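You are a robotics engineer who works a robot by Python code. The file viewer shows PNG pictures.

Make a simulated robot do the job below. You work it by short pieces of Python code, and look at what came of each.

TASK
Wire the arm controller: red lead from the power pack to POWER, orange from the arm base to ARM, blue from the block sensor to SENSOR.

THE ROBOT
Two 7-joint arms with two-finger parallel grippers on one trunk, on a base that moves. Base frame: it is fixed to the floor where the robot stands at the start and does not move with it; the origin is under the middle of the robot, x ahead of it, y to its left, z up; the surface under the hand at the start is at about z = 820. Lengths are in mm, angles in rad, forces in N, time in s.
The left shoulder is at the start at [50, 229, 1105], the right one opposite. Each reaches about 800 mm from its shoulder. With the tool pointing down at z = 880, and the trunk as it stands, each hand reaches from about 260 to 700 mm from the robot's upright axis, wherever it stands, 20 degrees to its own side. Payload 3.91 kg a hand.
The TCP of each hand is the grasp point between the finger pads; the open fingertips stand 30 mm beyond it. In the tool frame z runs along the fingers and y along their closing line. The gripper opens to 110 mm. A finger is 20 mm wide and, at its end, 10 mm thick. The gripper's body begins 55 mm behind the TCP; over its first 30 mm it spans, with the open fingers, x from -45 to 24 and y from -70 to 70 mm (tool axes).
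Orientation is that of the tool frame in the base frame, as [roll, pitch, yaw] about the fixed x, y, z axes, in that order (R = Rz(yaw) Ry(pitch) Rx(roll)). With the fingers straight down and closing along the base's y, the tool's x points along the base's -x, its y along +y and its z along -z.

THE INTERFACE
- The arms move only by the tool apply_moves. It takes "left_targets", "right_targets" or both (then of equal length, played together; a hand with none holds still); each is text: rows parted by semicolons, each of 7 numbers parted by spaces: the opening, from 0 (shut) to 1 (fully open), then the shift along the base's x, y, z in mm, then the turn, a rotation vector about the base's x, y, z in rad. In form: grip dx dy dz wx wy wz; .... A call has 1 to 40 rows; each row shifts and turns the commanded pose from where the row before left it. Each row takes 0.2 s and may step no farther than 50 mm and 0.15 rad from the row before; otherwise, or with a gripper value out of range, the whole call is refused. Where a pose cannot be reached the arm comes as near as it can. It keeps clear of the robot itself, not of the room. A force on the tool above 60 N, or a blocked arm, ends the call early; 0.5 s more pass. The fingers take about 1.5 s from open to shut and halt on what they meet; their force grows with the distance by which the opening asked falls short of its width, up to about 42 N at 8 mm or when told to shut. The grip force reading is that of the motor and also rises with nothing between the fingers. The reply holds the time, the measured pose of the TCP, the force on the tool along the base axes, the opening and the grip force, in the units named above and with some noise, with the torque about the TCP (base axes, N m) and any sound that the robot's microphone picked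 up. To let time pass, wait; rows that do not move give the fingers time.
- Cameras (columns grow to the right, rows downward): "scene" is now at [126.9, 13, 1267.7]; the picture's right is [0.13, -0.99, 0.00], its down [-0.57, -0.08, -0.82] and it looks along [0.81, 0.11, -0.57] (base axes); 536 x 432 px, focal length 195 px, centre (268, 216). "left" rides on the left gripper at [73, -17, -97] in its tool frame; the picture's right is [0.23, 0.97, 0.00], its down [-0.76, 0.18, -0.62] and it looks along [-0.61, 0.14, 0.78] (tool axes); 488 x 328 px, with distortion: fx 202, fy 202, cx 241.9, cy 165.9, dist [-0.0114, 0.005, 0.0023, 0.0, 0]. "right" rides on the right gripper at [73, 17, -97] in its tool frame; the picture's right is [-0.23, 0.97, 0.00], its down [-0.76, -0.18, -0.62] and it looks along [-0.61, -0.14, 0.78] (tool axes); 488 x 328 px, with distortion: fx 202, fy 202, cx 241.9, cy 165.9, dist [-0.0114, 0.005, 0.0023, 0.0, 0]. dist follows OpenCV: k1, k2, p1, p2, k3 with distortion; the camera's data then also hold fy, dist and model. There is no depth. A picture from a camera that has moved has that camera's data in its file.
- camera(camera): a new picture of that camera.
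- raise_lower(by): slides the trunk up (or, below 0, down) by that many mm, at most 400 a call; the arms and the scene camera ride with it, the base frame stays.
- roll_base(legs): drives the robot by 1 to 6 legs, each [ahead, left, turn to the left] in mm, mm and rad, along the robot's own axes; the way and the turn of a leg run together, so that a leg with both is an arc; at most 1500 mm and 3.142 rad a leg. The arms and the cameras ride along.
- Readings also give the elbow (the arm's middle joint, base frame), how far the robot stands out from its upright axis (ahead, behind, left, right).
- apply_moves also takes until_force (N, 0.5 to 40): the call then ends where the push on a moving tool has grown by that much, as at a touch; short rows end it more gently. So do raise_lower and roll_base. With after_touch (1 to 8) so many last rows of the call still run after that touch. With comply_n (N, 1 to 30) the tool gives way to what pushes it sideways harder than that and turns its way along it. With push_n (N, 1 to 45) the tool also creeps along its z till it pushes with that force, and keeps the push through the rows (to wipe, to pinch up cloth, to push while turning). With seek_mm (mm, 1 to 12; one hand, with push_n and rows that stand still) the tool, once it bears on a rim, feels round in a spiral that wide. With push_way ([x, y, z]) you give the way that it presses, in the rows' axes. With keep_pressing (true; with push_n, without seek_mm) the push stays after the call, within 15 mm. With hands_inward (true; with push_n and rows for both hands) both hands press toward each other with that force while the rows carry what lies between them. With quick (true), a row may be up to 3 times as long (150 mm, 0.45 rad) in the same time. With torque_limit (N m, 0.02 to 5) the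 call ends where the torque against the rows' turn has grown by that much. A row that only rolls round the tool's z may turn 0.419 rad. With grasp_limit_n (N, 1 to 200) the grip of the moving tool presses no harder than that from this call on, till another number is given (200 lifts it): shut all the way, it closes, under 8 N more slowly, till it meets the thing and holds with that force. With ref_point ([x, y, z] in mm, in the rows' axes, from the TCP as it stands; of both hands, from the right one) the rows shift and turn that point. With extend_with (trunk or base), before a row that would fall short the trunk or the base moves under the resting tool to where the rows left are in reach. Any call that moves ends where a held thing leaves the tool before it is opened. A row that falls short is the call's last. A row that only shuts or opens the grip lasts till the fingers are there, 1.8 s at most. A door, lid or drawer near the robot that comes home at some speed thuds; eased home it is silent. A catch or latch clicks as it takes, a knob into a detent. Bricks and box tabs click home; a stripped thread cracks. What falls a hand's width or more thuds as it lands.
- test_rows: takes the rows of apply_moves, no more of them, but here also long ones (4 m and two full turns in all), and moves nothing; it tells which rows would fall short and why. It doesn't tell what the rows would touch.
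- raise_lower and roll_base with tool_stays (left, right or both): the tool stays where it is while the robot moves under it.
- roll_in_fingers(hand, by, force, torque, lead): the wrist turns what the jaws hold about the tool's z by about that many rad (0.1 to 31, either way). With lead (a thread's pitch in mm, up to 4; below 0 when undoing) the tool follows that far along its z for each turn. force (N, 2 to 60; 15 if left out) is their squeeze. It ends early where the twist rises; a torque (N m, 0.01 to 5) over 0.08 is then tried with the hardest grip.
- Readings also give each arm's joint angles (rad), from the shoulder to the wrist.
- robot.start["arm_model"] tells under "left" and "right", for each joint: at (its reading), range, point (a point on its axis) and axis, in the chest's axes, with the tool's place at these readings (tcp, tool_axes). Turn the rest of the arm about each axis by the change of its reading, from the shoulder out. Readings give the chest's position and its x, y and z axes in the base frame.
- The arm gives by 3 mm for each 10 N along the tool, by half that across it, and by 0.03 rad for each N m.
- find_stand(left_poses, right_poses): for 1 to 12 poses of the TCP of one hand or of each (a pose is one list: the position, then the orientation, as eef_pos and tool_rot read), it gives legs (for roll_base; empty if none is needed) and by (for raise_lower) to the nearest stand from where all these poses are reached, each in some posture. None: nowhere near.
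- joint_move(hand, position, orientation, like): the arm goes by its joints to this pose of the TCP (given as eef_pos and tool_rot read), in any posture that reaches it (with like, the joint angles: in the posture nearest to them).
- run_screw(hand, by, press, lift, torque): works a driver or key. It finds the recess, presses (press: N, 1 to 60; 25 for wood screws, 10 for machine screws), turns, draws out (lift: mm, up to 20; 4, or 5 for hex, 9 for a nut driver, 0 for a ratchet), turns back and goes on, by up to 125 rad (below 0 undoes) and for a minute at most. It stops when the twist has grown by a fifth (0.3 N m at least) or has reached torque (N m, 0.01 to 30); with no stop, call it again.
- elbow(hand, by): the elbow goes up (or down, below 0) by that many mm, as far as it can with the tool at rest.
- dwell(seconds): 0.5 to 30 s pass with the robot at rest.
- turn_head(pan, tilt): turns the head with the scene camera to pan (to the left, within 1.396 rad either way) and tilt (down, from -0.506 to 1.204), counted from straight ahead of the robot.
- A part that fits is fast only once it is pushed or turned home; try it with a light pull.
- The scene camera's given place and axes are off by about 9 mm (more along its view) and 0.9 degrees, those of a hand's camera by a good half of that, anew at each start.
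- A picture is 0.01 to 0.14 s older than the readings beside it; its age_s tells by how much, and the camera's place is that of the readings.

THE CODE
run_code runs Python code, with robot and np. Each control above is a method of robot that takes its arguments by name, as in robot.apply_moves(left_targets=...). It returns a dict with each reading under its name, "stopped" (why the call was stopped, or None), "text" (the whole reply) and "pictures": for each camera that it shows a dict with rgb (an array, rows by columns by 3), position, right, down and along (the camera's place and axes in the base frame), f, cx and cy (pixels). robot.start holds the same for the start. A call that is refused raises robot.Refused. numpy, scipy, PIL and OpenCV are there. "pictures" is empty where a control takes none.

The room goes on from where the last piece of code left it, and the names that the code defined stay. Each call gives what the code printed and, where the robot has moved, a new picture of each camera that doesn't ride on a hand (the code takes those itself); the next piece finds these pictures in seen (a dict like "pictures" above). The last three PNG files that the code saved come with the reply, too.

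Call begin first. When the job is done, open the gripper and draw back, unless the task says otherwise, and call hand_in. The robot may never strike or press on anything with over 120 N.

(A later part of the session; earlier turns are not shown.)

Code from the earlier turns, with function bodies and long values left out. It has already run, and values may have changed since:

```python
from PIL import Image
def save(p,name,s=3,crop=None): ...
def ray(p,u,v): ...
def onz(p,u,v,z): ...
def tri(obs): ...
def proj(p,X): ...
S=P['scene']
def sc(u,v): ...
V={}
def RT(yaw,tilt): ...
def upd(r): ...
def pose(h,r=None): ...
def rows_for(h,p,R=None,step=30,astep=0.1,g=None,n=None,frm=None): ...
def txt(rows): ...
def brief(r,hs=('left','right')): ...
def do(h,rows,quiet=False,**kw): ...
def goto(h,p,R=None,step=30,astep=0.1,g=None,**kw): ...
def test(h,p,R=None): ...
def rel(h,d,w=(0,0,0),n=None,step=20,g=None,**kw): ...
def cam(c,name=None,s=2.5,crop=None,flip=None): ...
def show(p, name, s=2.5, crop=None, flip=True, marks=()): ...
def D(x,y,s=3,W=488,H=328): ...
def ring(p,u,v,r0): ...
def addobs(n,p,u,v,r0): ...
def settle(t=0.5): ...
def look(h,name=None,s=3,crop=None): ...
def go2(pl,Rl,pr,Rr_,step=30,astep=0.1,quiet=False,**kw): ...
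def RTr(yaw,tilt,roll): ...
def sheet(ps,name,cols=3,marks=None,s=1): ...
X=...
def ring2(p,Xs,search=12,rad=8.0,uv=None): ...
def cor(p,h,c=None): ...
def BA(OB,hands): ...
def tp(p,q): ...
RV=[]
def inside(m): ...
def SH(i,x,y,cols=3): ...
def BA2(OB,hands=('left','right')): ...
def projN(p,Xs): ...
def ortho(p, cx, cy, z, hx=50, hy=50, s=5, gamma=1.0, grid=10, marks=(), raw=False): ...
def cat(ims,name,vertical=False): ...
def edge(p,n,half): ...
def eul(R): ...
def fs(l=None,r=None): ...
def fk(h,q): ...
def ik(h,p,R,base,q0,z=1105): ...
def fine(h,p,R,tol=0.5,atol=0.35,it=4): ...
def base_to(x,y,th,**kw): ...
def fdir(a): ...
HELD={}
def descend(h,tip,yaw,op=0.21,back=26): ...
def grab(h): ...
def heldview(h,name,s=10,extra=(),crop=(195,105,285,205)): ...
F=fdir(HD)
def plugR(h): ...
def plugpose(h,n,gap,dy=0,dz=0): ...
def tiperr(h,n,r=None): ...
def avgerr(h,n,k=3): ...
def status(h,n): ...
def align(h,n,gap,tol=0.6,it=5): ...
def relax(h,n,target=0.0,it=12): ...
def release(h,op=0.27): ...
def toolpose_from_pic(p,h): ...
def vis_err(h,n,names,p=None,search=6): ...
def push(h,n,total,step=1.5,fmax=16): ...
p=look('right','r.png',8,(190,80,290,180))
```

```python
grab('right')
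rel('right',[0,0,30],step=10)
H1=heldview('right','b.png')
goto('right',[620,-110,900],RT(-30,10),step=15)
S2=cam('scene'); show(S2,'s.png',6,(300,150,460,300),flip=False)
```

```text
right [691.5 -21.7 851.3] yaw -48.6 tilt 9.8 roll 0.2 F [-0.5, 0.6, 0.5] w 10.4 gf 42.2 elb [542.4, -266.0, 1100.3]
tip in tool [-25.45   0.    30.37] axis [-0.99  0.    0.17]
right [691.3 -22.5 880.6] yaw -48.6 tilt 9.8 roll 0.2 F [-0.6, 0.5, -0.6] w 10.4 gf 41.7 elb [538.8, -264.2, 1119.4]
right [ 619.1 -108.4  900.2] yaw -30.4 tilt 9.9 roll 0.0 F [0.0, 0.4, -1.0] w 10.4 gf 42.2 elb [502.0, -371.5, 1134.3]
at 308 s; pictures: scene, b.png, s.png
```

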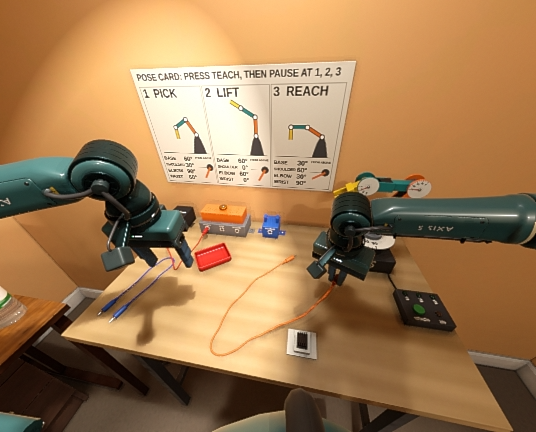

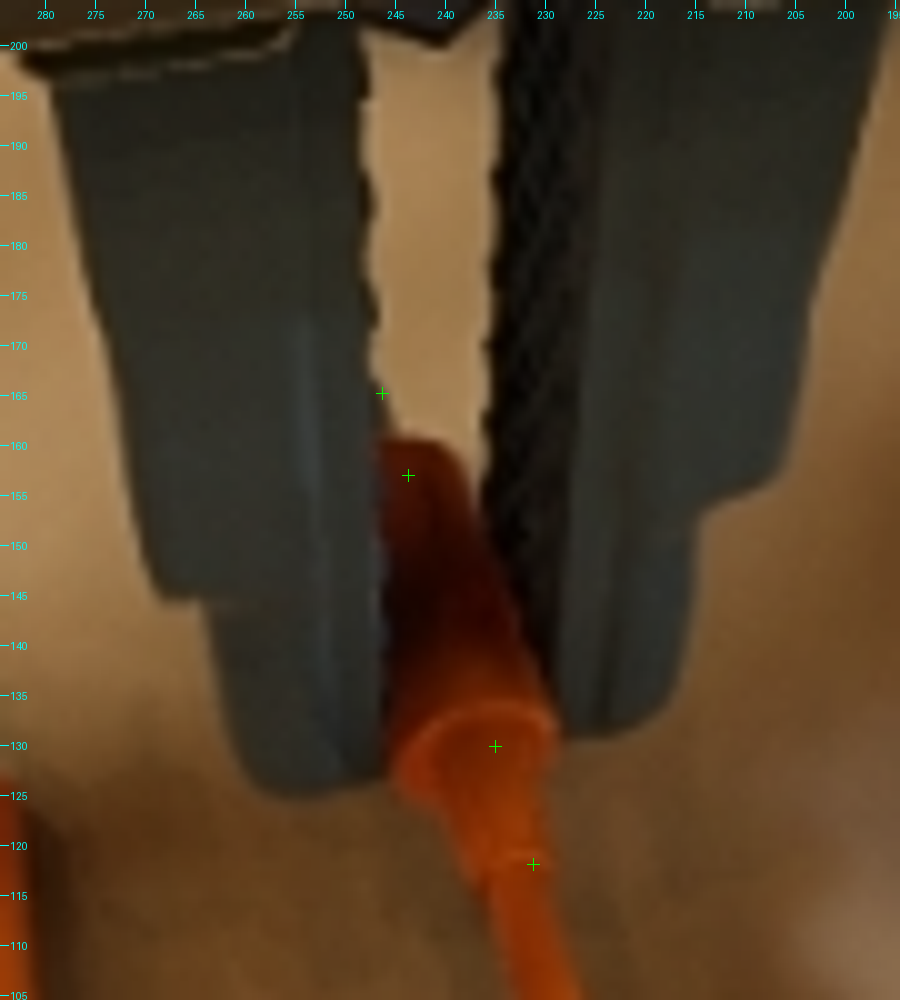

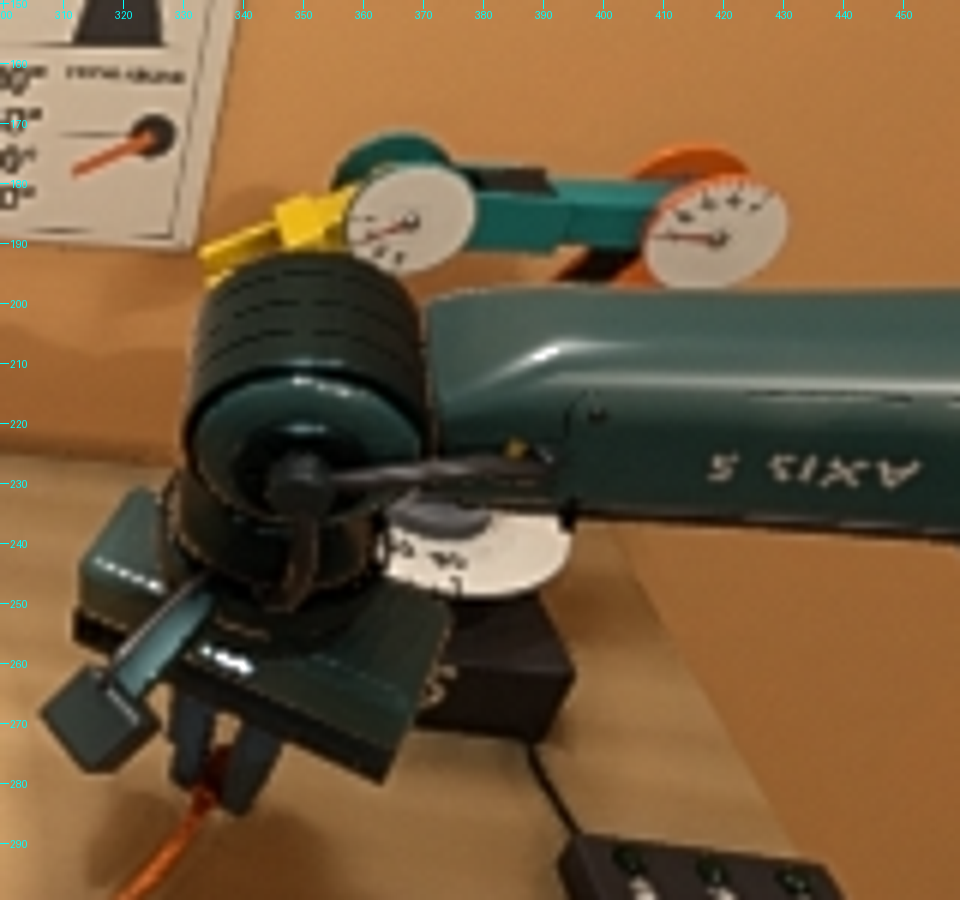

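```python
print('elbow',tri([(S,395.3,159.8),(S2,419,191),(V['c'],145,168.5)]))
print('wrist',tri([(S,356.7,158.8),(S2,368,186.5),(V['c'],102.5,179.5)]))
print('base sock',tri([(S,359,224),(V['c'],155.3,238),(V['b'],342,83.3)]))
test('left',[720,120,1040],RT(-55,45))
show(RV[7],'a.png',8,(370,20,488,80))
show(RV[5],'b.png',8,(0,140,110,290))
```

```text
elbow (array([ 754.9 , -297.08, 1057.8 ]), array([9.08, 0.79, 9.11]))
wrist (array([ 779.92, -190.85, 1050.45]), array([6.42, 2.12, 8.  ]))
base sock (array([ 723.88, -237.85,  831.87]), array([ 7.13, 10.12,  5.58]))
left hand would fall short: row 11, 12 (row 11: joint 7 at its end (1 is at the shoulder); short by 4.0 mm and 0.035 rad; another posture of the arm reaches the last pose; with extend_with the robot looks for a place from which the rows are in reach)
at 308 s; pictures: scene, a.png, b.png
```

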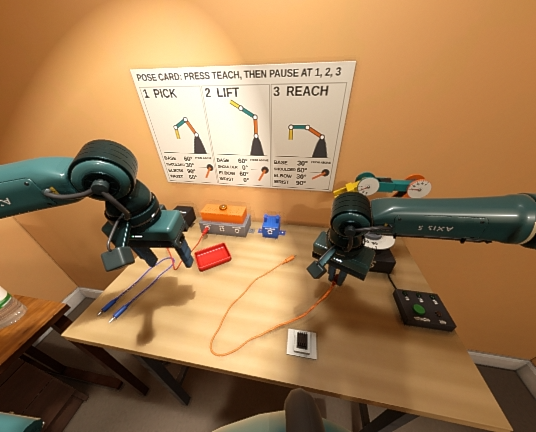

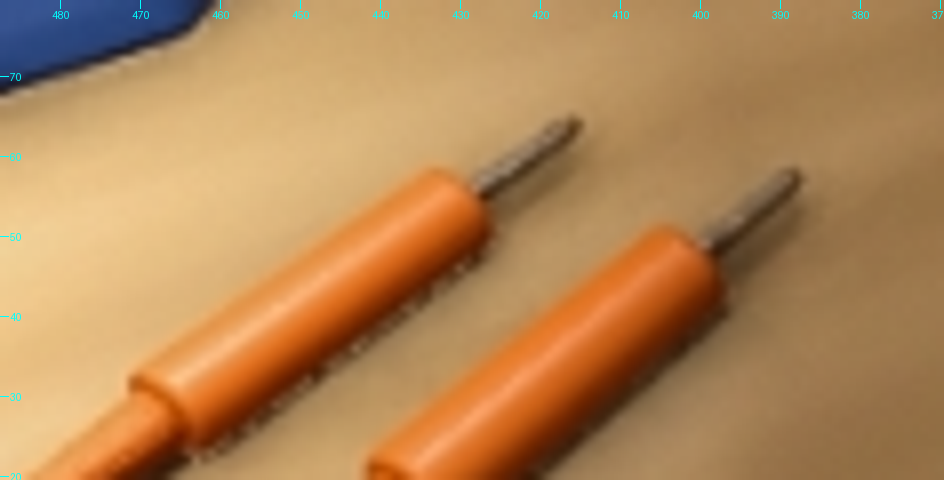

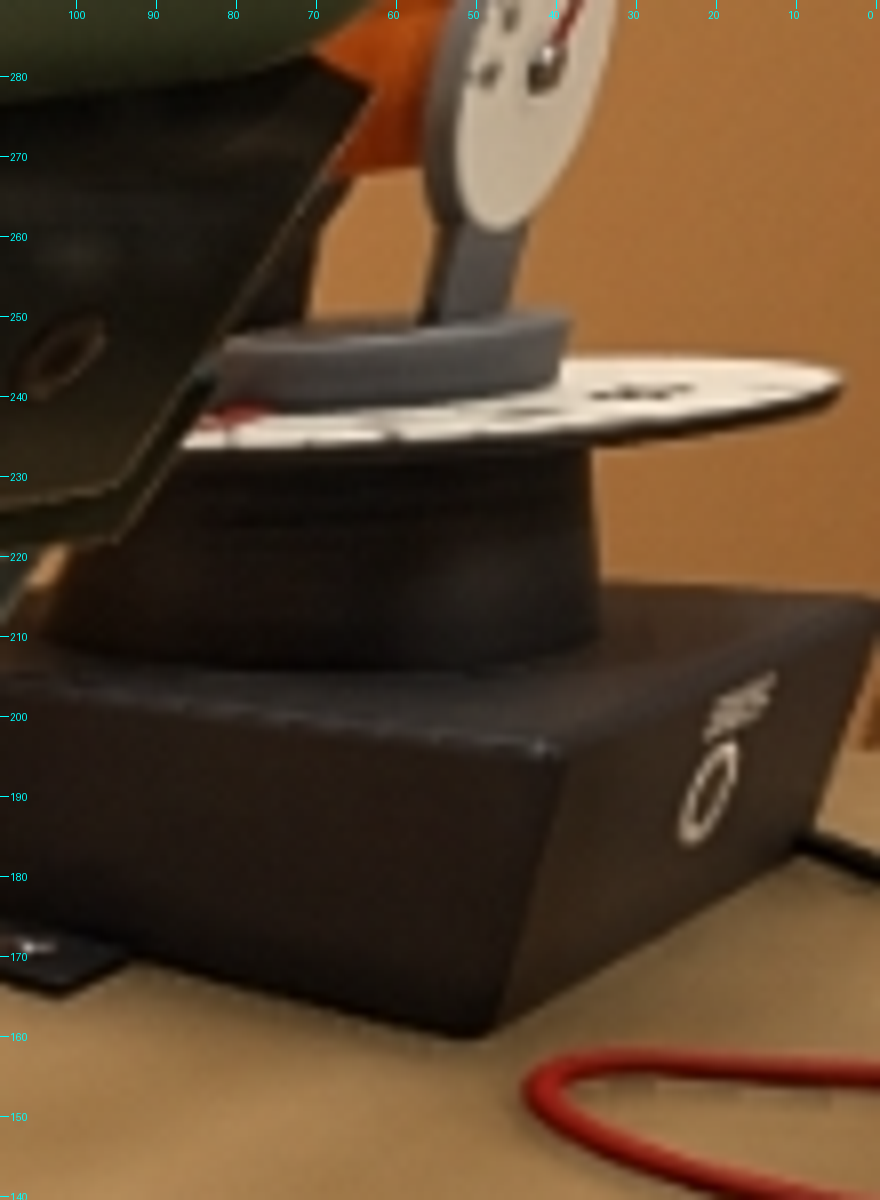

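```python
cat([ortho(cor(RV[7],'right'),725,-20,825.7,40,45,8),ortho(cor(RV[5],'right'),725,-20,825.7,40,45,8)],'o.png')
goto('right',[610,-205,900],RT(-10,10),step=15)
t=test('left',[770,70,1030],RT(-50,38))
if 'every row' in t['text']:
    goto('left',[770,70,1030],RT(-50,38))
    M1=look('left','l.png')
```

```text
right [ 611.  -208.7  900.1] yaw -9.8 tilt 10.0 roll 0.0 F [-0.6, 0.0, 0.2] w 10.4 gf 41.4 elb [434.0, -460.9, 1132.2]
left hand would fall short: row 11 (row 11: joint 7 at its end (1 is at the shoulder); short by 13.0 mm and 0.052 rad; another posture of the arm reaches the last pose; with extend_with the robot looks for a place from which the rows are in reach)
at 310 s; pictures: scene, o.png
```

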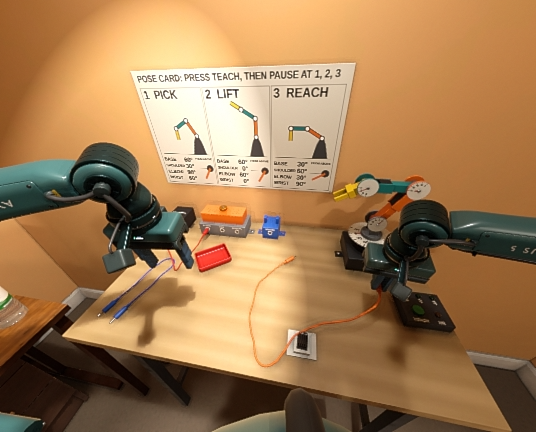

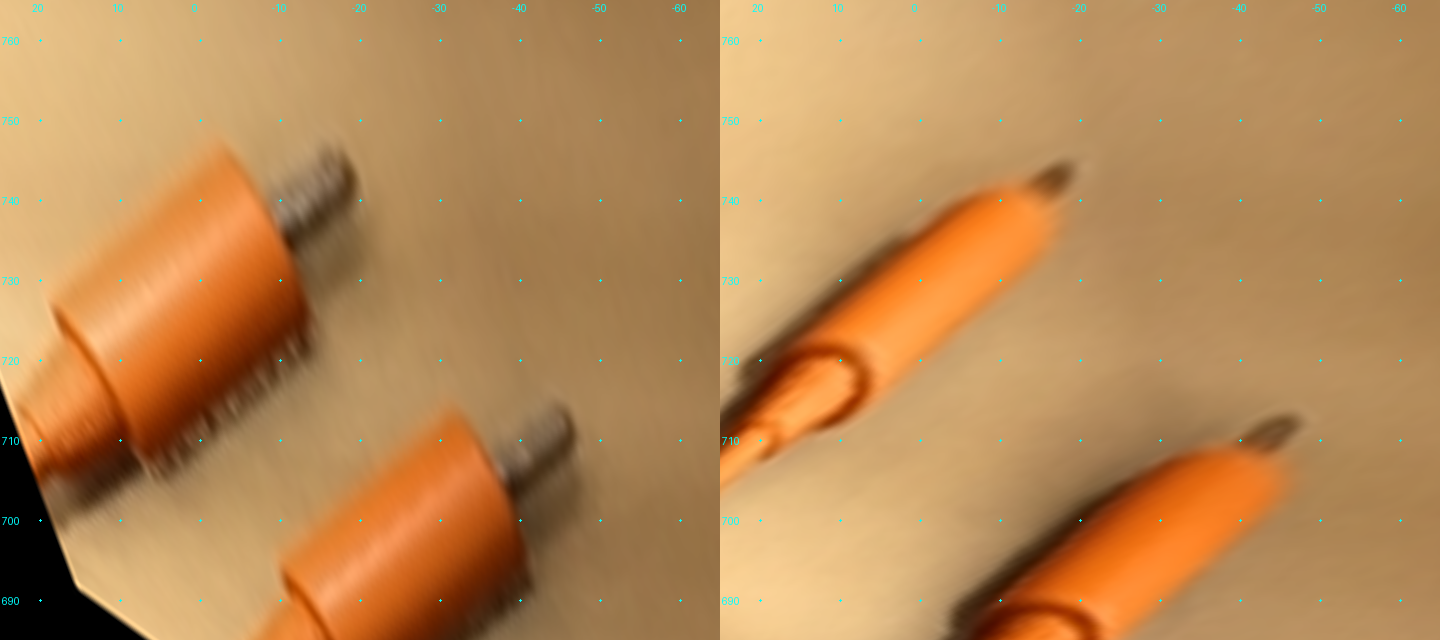

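```python
S3=cam('scene'); show(S3,'s.png',8,(240,290,400,380),flip=False)
show(S2,'s2.png',8,(240,290,400,380),flip=False)
```

```text
at 310 s; pictures: s.png, s2.png
```

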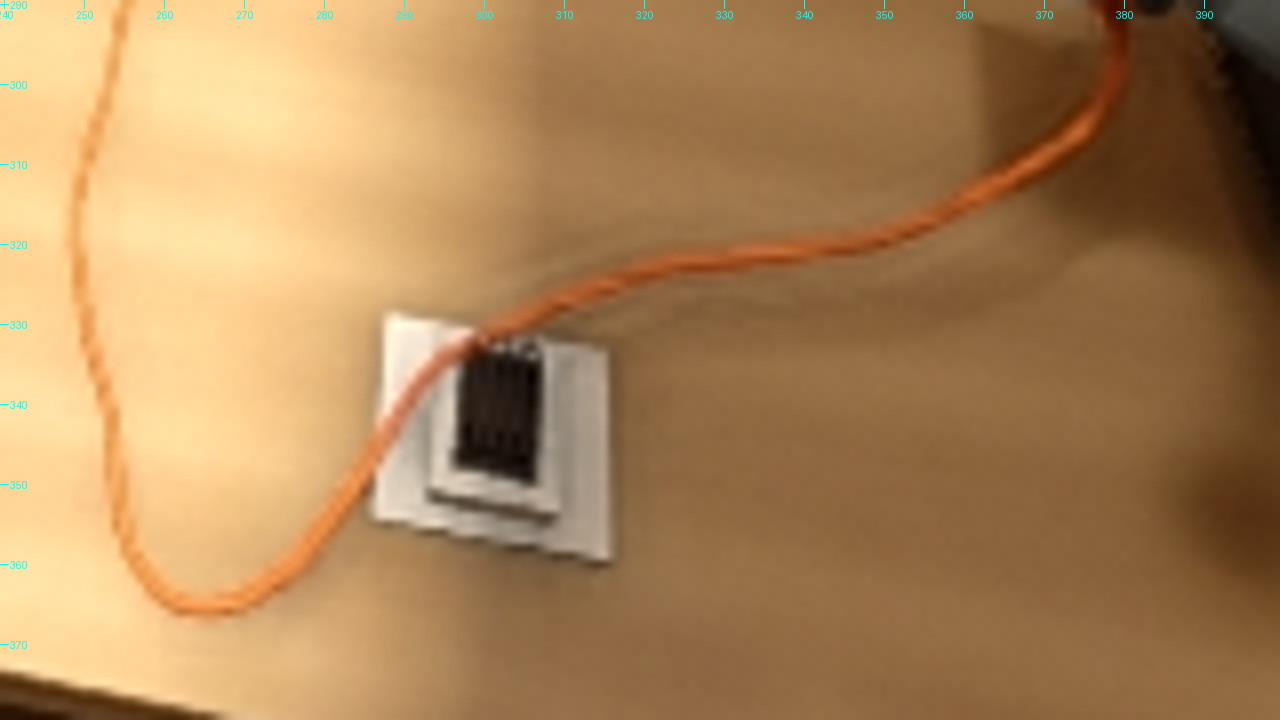

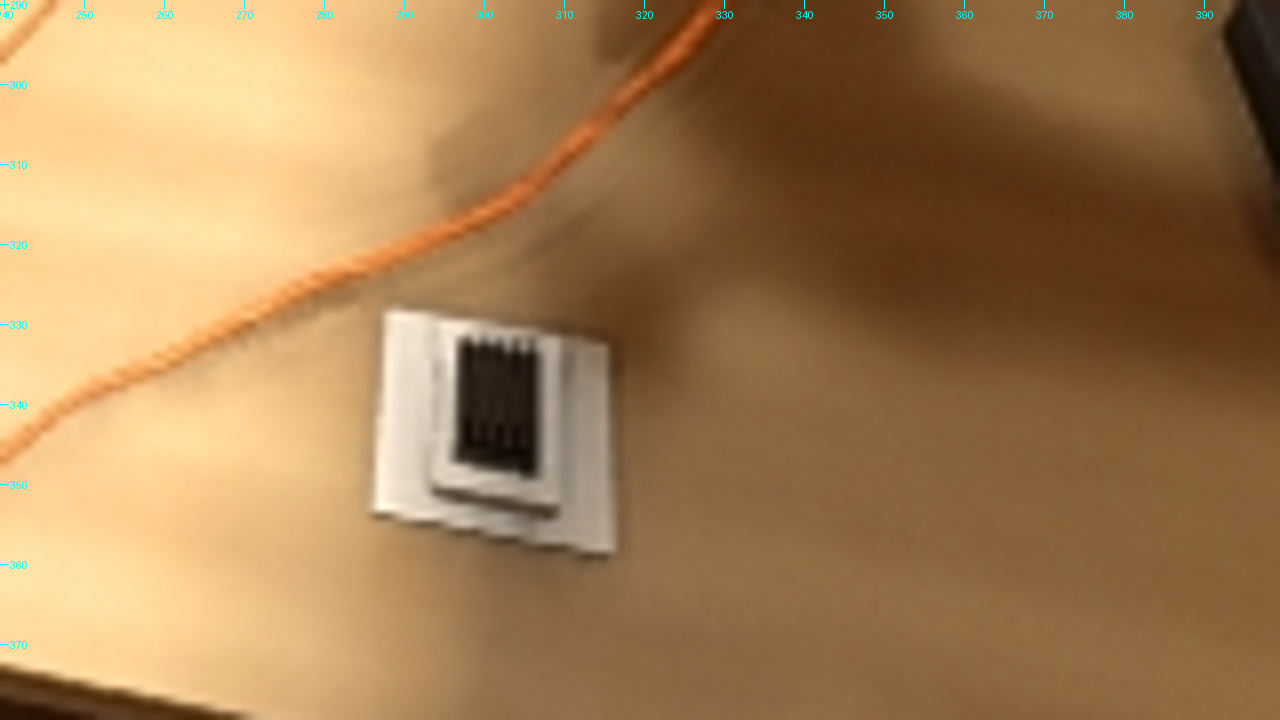

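```python
HELD['right']['tip']=HELD['right']['tip']+2.6*HELD['right']['ax']; HELD['right']['tip'][1]=1.0
t=test('left',[760,60,1030],RT(-42,38))
if 'every row' in t['text']:
    goto('left',[760,60,1030],RT(-42,38))
pr,R=plugpose('right','base',25,0,0)
goto('right',pr+[0,0,12],R,step=10,until_force=5)
M1=look('left','l.png')
p=look('right','r.png')
```

```text
every row is in reach
left [ 760.3   61.  1030.1] yaw -42.1 tilt 38.0 roll 0.1 F [-0.1, 0.1, 0.2] w 65.4 gf 0.0 elb [500.1, 379.7, 1148.4]
right [ 644.5 -214.4  884.9] yaw -3.4 tilt 9.7 roll 0.2 F [-1.2, 0.4, -0.3] w 10.4 gf 41.9 elb [441.0, -457.3, 1126.3]
at 316 s; pictures: scene, l.png, r.png
```

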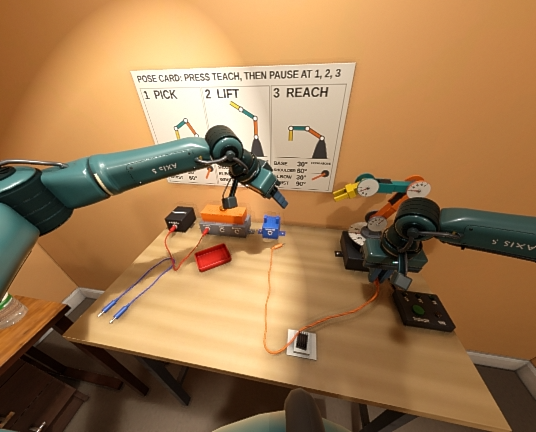

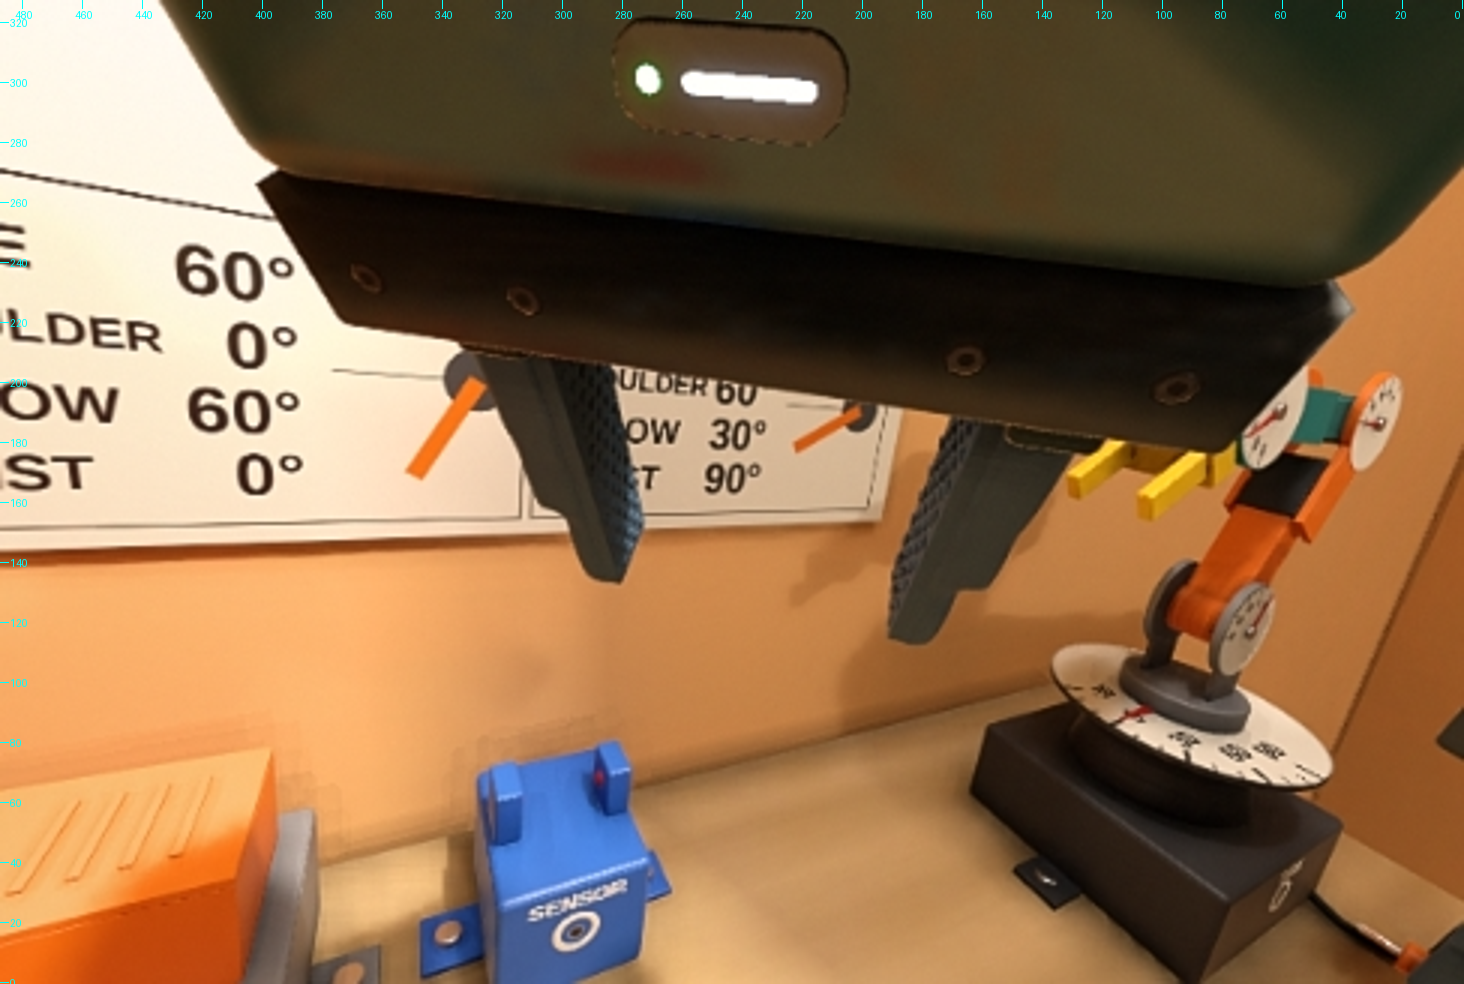

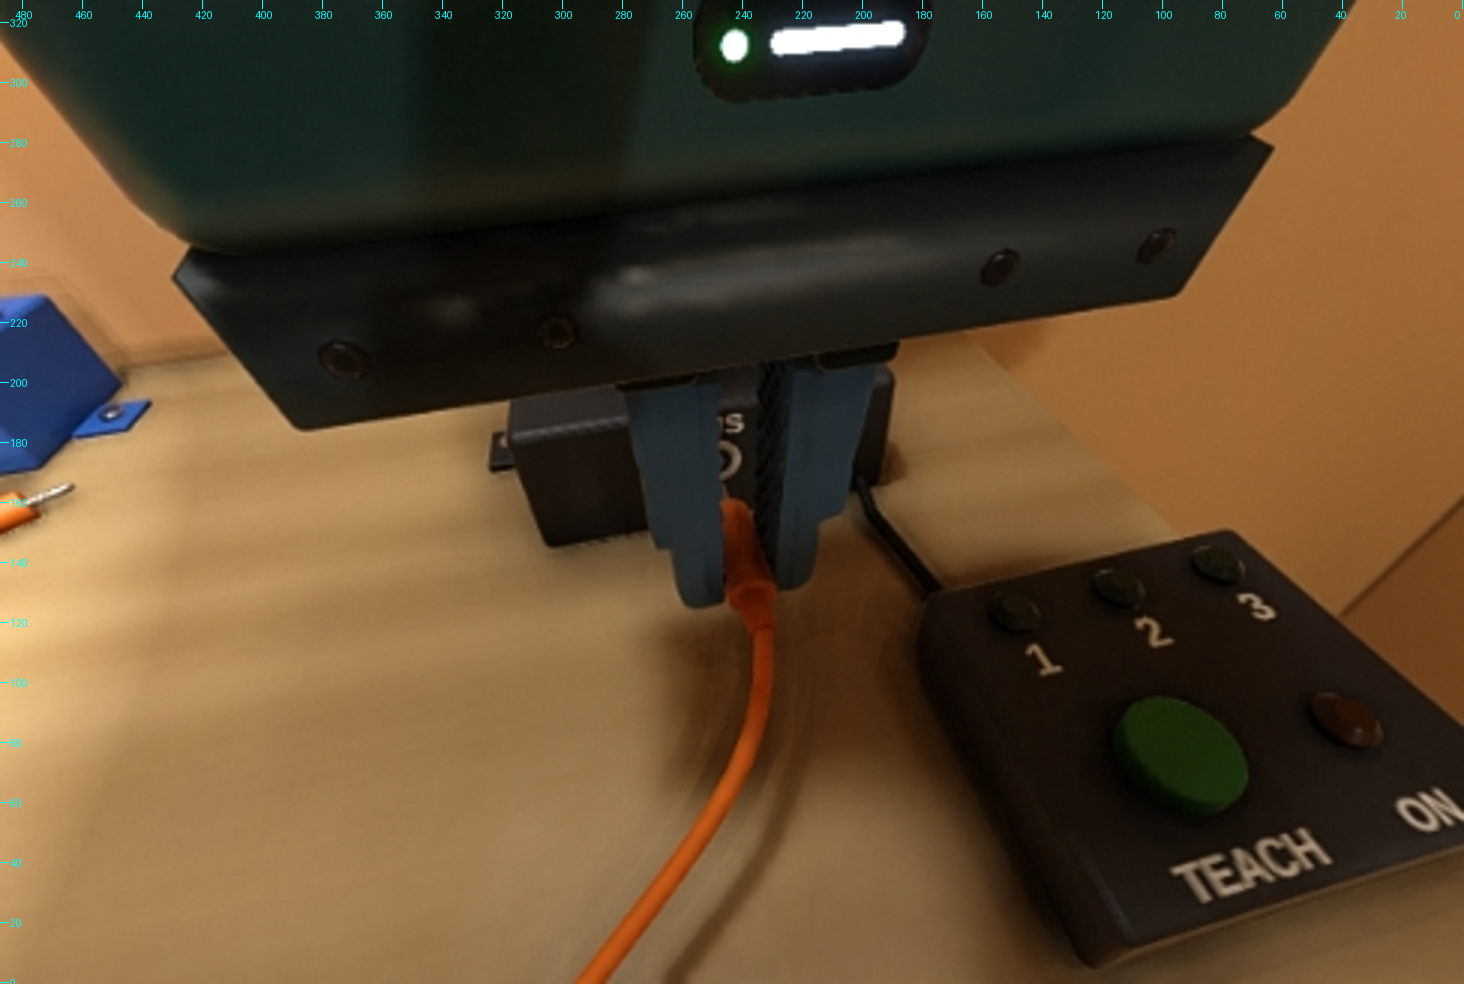

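```python
print('elbow',tri([(cor(M1,'left'),*D(1378,422)),(S3,419,191)]))
print('shoulder',tri([(cor(M1,'left'),*D(1251,630)),(cor(RV[5],'right'),41.3,281)]))
t=test('left',[715,30,975],RT(-46,28))
if 'every row' in t['text']:
    goto('left',[715,30,975],RT(-46,28))
pr,R=plugpose('right','base',10,0.5,0)
goto('right',pr,R,step=6,until_force=4)
status('right','base')
M2=look('left'); q=cor(M2,'left'); c=proj(q,X['base']); a,Rm=pose('right')
show(M2,'l.png',10,(c[0]-60,c[1]-40,c[0]+40,c[1]+50),marks=[c,proj(q,a+Rm@HELD['right']['tip'])])
p=heldview('right','a.png',extra=[X['base']])
```

```text
elbow (array([ 746.24, -292.47, 1064.43]), array([0.91, 0.91]))
shoulder (array([ 747.73, -228.95,  959.37]), array([0.53, 0.53]))
every row is in reach
left [713.4  29.7 973.1] yaw -46.2 tilt 28.1 roll 0.0 F [0.6, -0.3, -0.2] w 65.4 gf 0.0 elb [514.0, 360.0, 1136.0]
right [ 657.3 -218.3  872.7] yaw -3.8 tilt 9.9 roll -0.3 F [0.5, 0.1, 0.4] w 10.4 gf 42.4 elb [447.1, -448.8, 1121.3]
tip (along,lat,up) [-11.24  -0.51  -0.37] force [ 0.19  0.21 -0.5 ] tq [0.01, 0.0, -0.05] w 10.4
at 322 s; pictures: scene, l.png, a.png
```

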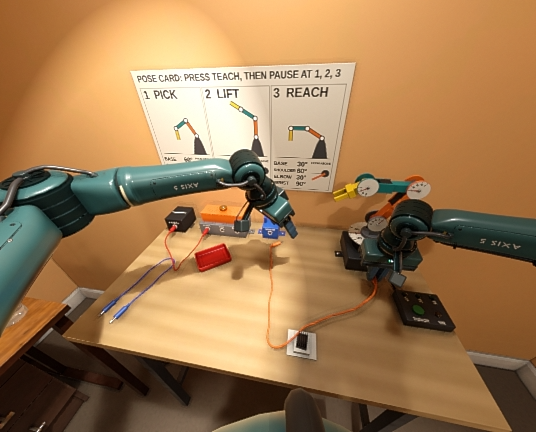

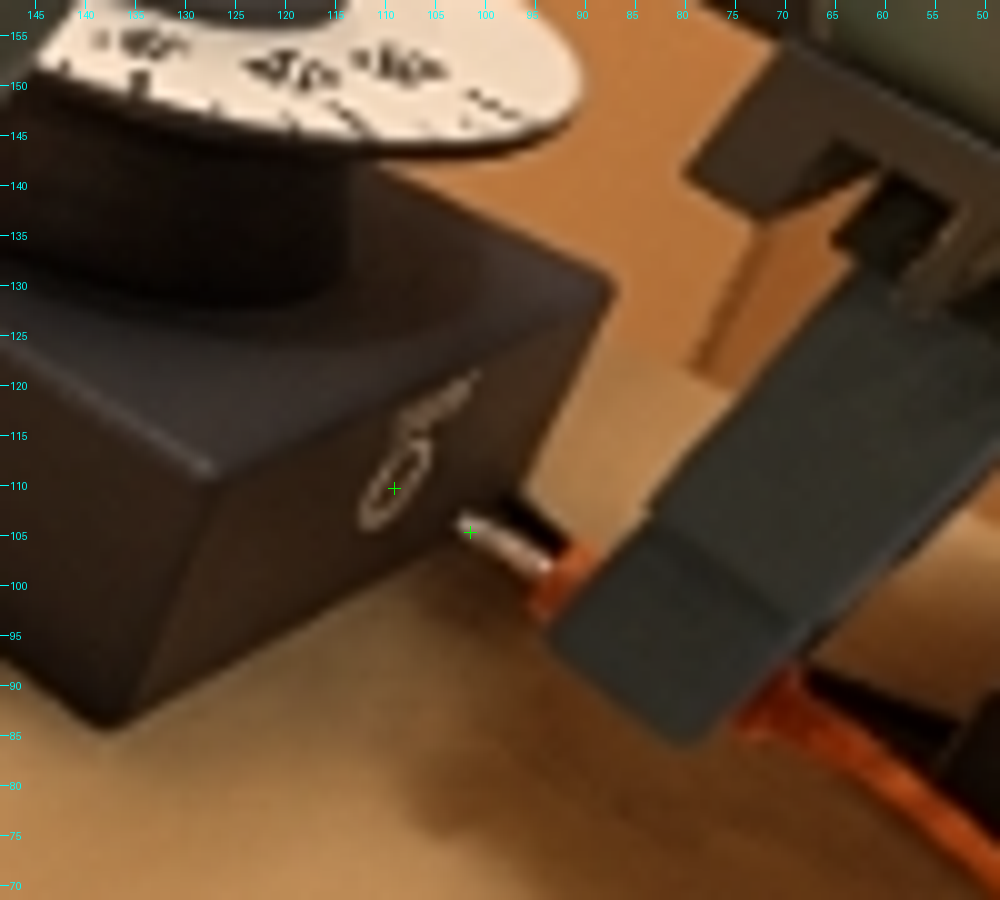

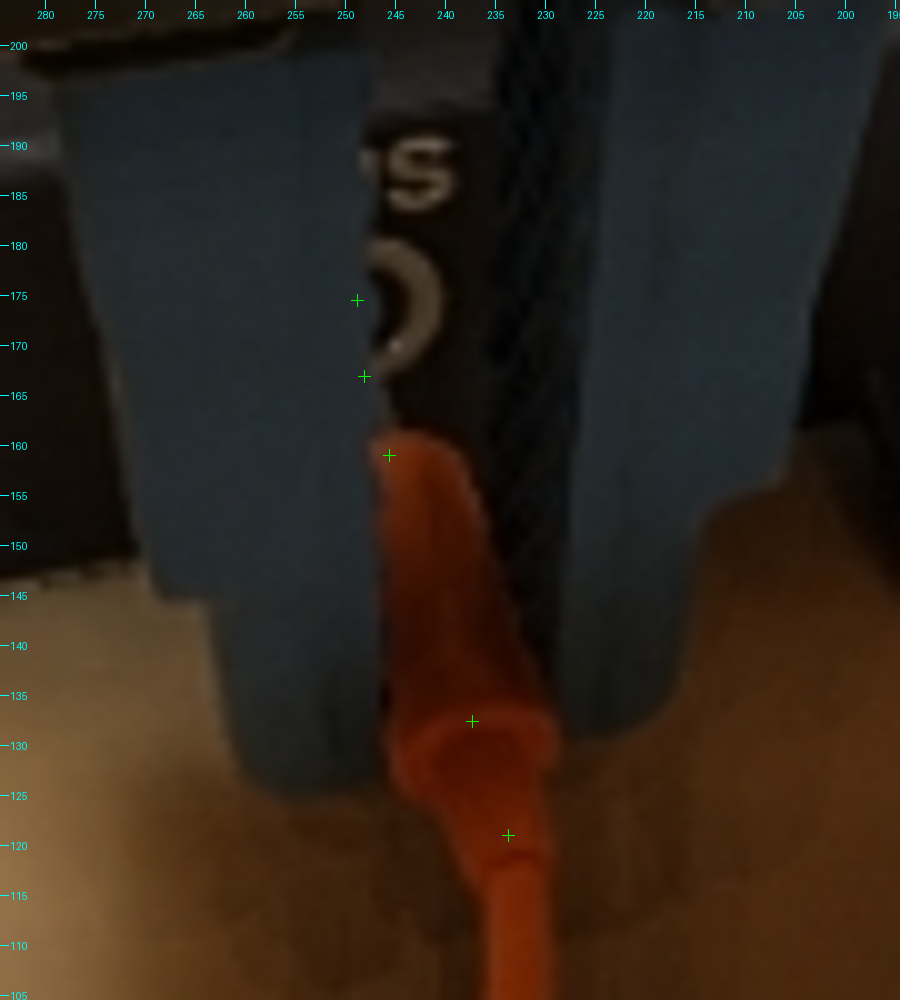

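```python
ims=[]
for z in (905,915,925):
    a=ortho(cor(M1,'left'),760,-224,z,80,80,2.5,grid=20); b=ortho(cor(RV[8],'right'),760,-224,z,80,80,2.5,grid=20); c=ortho(cor(M2,'left'),760,-224,z,80,80,2.5,grid=20)
    cat([a,b,c],'t.png'); ims.append(Image.open('t.png').copy())
cat(ims,'o.png',True)
import os; os.remove('t.png')
```

```text
at 322 s; pictures: o.png
```

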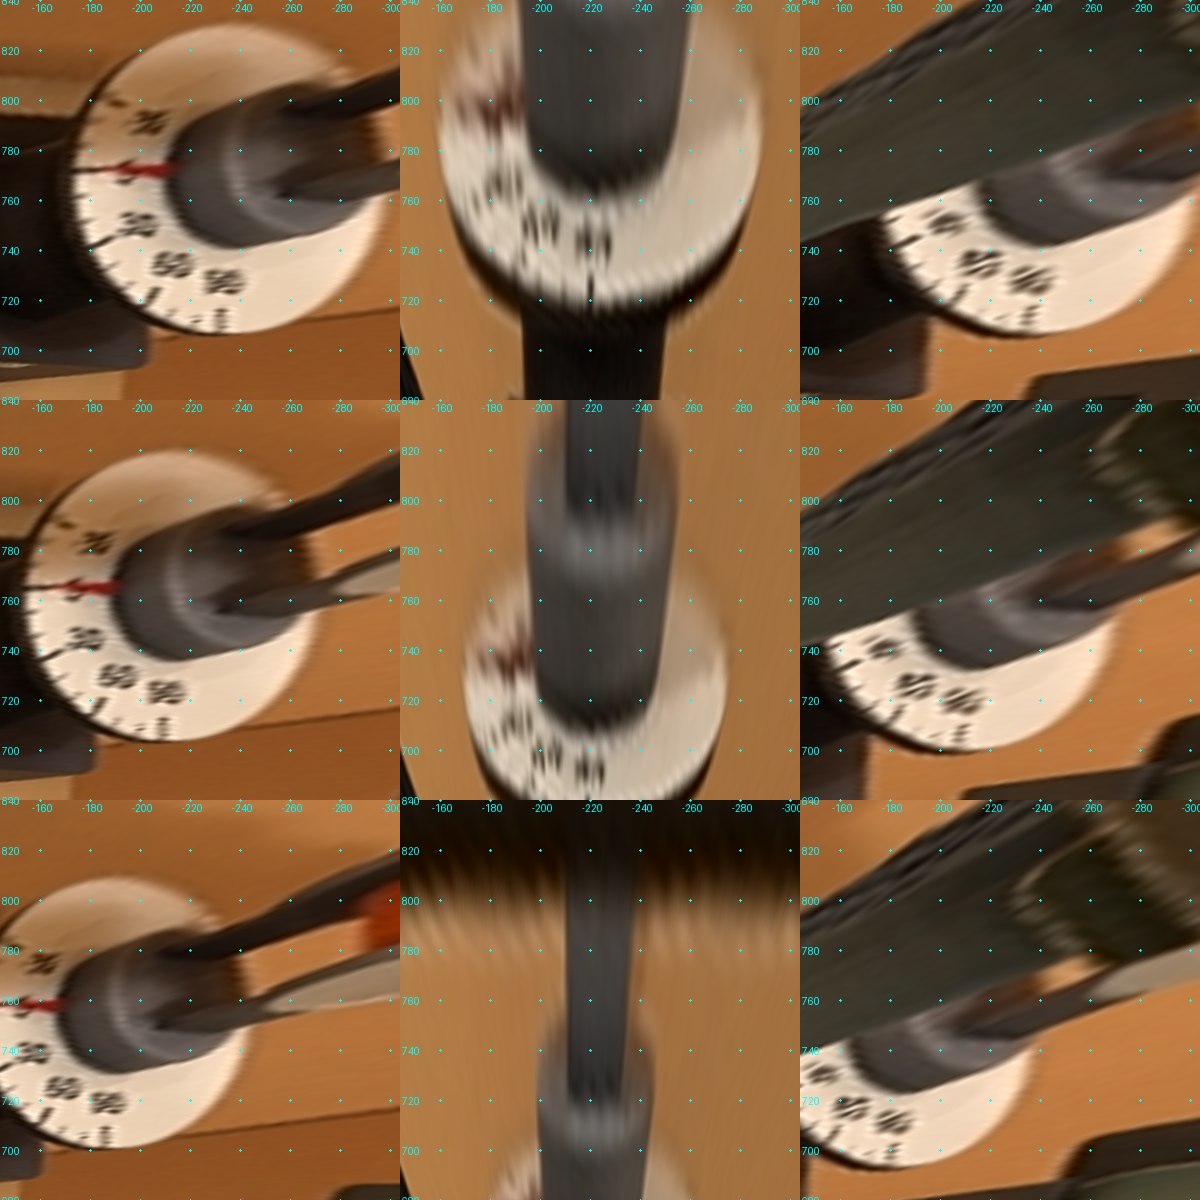

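```python
def side(h,n,other,name='l.png'):
    M=look(other); q=cor(M,other); c=proj(q,X[n]); a,Rm=pose(h)
    show(M,name,10,(c[0]-50,c[1]-35,c[0]+35,c[1]+40),marks=[c,proj(q,a+Rm@HELD[h]['tip'])])
rel('right',F*7,n=4,until_force=4); status('right','base')
rel('right',F*12,n=12,until_force=3); status('right','base')
side('right','base','left'); p=heldview('right','a.png',extra=[X['base']])
```

```text
right [ 665.8 -218.8  873.4] yaw -4.0 tilt 9.9 roll -0.3 F [0.2, 0.9, 0.1] w 10.4 gf 42.0 elb [449.9, -447.1, 1120.5]
tip (along,lat,up) [-2.71 -0.44  0.06] force [ 0.05  0.8  -0.8 ] tq [-0.03, 0.01, 0.0] w 10.4
right [ 671.2 -219.3  872.9] yaw -3.9 tilt 9.6 roll -0.3 F [-0.2, -1.1, 0.3] w 10.4 gf 41.9 elb [452.8, -444.2, 1120.1]
STOPPED stopped in row 9 (right hand): the force on the tool changed by as much as was asked; the commanded pose now lies on the row's line, as far along as the tool got
tip (along,lat,up) [ 2.75 -0.8  -0.51] force [ 0.34 -2.28  0.1 ] tq [-0.07, -0.01, -0.11] w 10.4
at 328 s; pictures: scene, l.png, a.png
```

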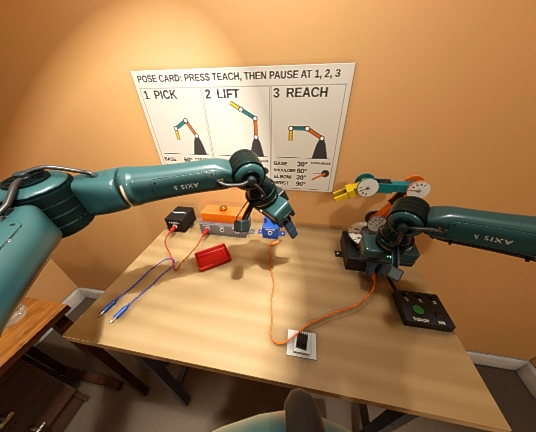

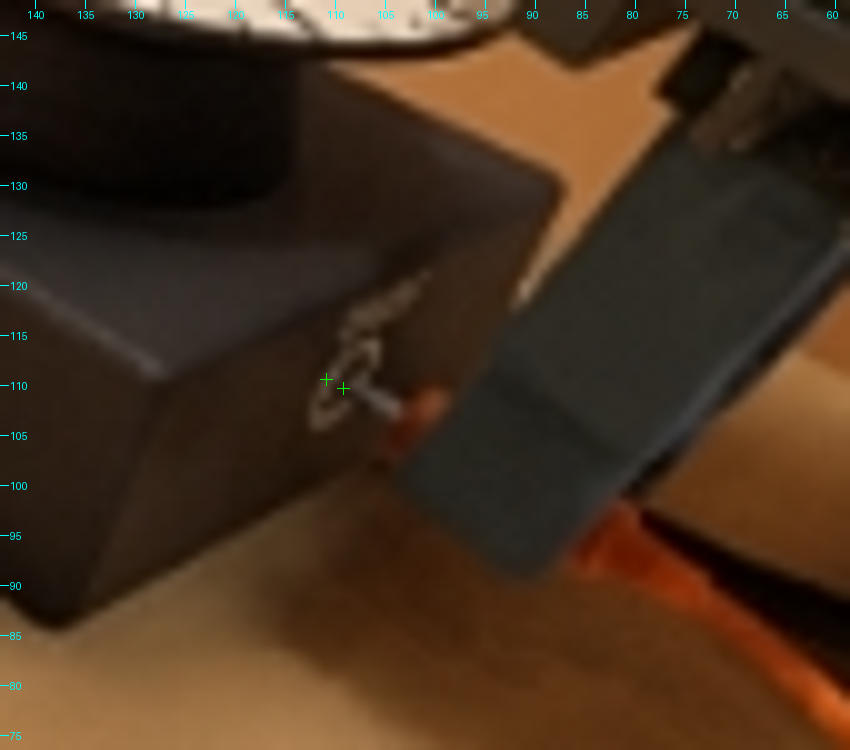

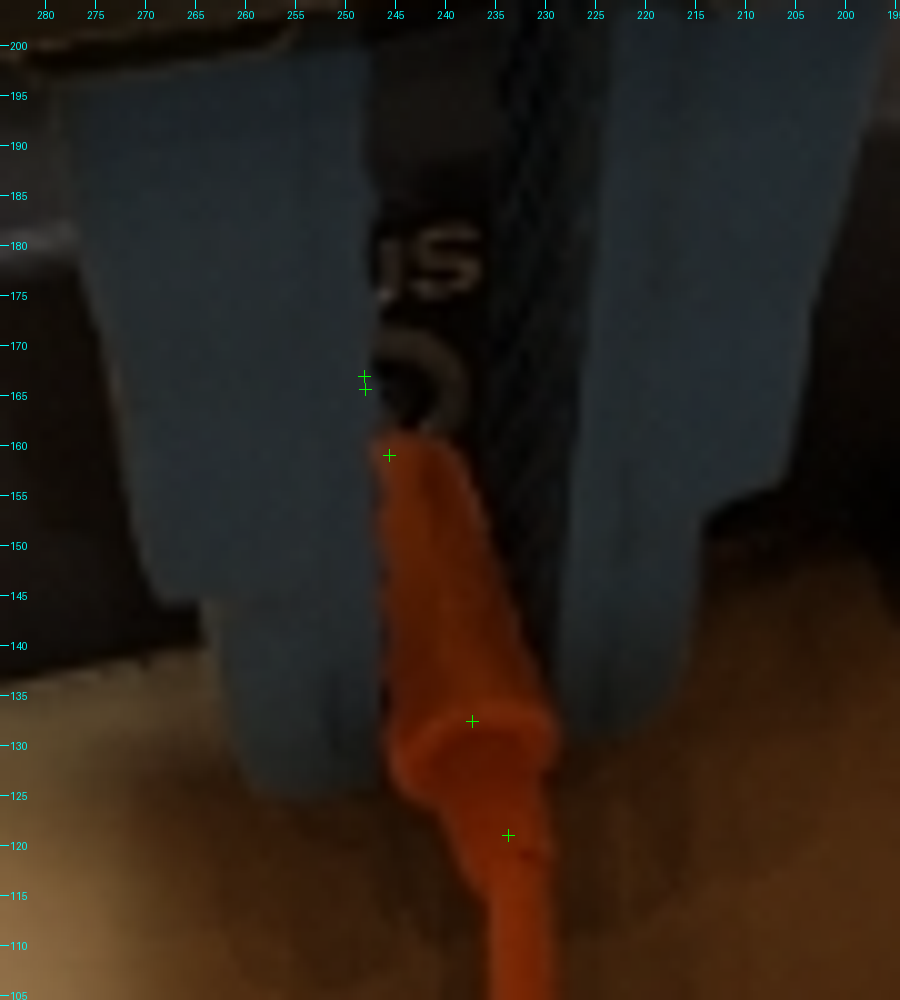

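```python
push('right','base',27,1.5,16)
side('right','base','left')
```

```text
0 [ 2.69 -0.66 -0.5 ] [-1.63 -2.81 -1.2 ] [-0.06, 0.09, -0.12] []
1 [3.34 0.21 0.5 ] [-5.05 -2.52  0.6 ] [-0.03, 0.11, -0.08] []
2 [ 5.85 -2.11  0.56] [-3.46 -0.72 -0.3 ] [-0.04, 0.06, -0.04] []
3 [ 7.5  -0.43 -0.  ] [-5.7  -1.76  2.8 ] [-0.05, 0.07, -0.02] []
4 [ 7.67 -0.45 -0.06] [-6.94 -1.24  1.  ] [-0.01, 0.15, -0.05] []
5 [ 8.04 -0.57  0.5 ] [-8.19 -5.12  2.  ] [-0.11, 0.18, -0.18] []
6 [ 8.55 -1.08 -0.33] [-11.78  -0.74   1.6 ] [-0.04, 0.24, -0.07] []
7 [ 8.8  -1.06  0.27] [-12.13  -1.46   0.1 ] [-0.03, 0.31, -0.07] []
8 [11.62 -1.16  0.7 ] [-8.88 -0.56 -1.1 ] [0.0, 0.26, -0.04] []
9 [13.3  -0.85 -0.4 ] [-8.94 -1.16 -1.1 ] [0.0, 0.24, -0.02] ['heard: snap']
10 [12.92 -0.47 -0.16] [-13.38  -0.74   1.  ] [0.0, 0.28, -0.03] []
11 [12.99 -0.52 -0.1 ] [-14.8   -3.64   3.3 ] [-0.06, 0.28, -0.1] []
12 [12.91 -0.33 -0.22] [-17.87  -2.63   0.8 ] [-0.05, 0.32, -0.06] []
at 342 s; pictures: scene, l.png
```

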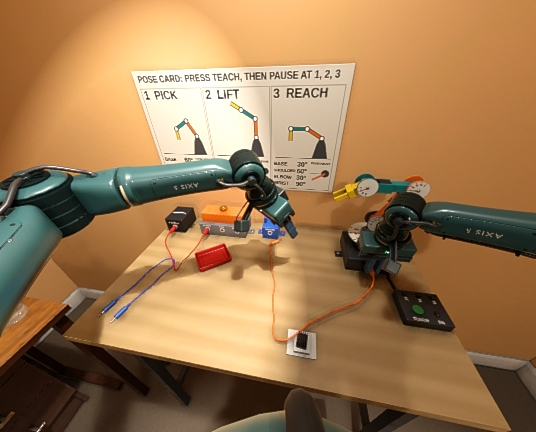

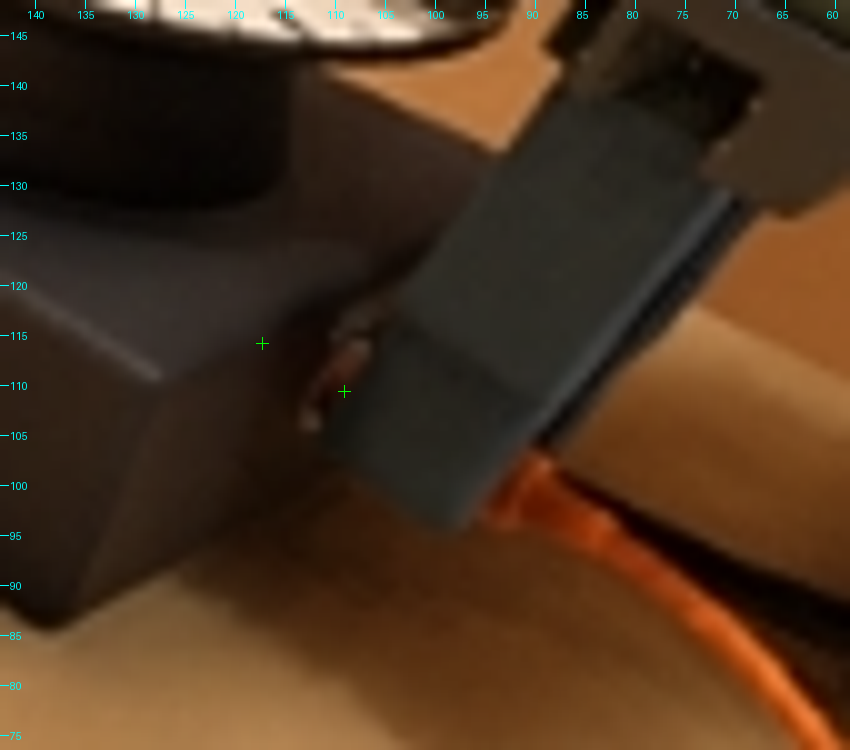

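```python
relax('right','base',2.5)
rel('right',F*1.2,n=2,quiet=True); rel('right',[0,0,0],n=4,g=0.27); settle()
rel('right',-F*6+[0,0,22],step=8,until_force=5)
rel('right',-F*45+[0,0,35],step=10,until_force=5)
side('right','base','left')
goto('left',[720,40,930],RT(-42,15),step=15)
p=look('left','l2.png')
```

```text
[12.91 -0.33 -0.22] [-18.38  -2.56   0.6 ]
  [12.95 -0.53 -0.26] [-14.52  -1.72   1.6 ]
  [13.   -0.34 -0.16] [-8.17 -0.71 -0.2 ]
  [12.94 -0.52 -0.1 ] [-3.49 -0.32 -1.2 ]
  [12.99 -0.49 -0.13] [-2.86  0.92 -3.2 ]
  [13.04 -0.43 -0.07] [-2.85  0.72 -1.3 ]
  [12.91 -0.46 -0.1 ] [ 0.27  0.42 -2.9 ]
  [12.97 -0.54 -0.1 ] [2.18 0.34 0.3 ]
right [ 681.3 -219.9  873.2] yaw -3.8 tilt 9.9 roll -0.1 F [0.0, 0.0, -0.3] w 29.3 gf 0.2 elb [453.5, -442.2, 1118.1]
right [ 676.6 -220.9  895.6] yaw -3.8 tilt 9.9 roll -0.1 F [0.0, -1.0, 0.0] w 29.3 gf 0.1 elb [456.5, -445.9, 1128.0]
right [ 631.  -218.4  930.9] yaw -3.8 tilt 9.9 roll -0.1 F [-0.3, 0.2, 0.9] w 29.3 gf 0.0 elb [430.5, -462.9, 1136.9]
left [720.8  40.  930.9] yaw -42.1 tilt 15.2 roll -0.0 F [0.8, -0.3, -0.7] w 65.4 gf 0.1 elb [526.3, 326.9, 1129.4]
at 359 s; pictures: scene, l.png, l2.png
```

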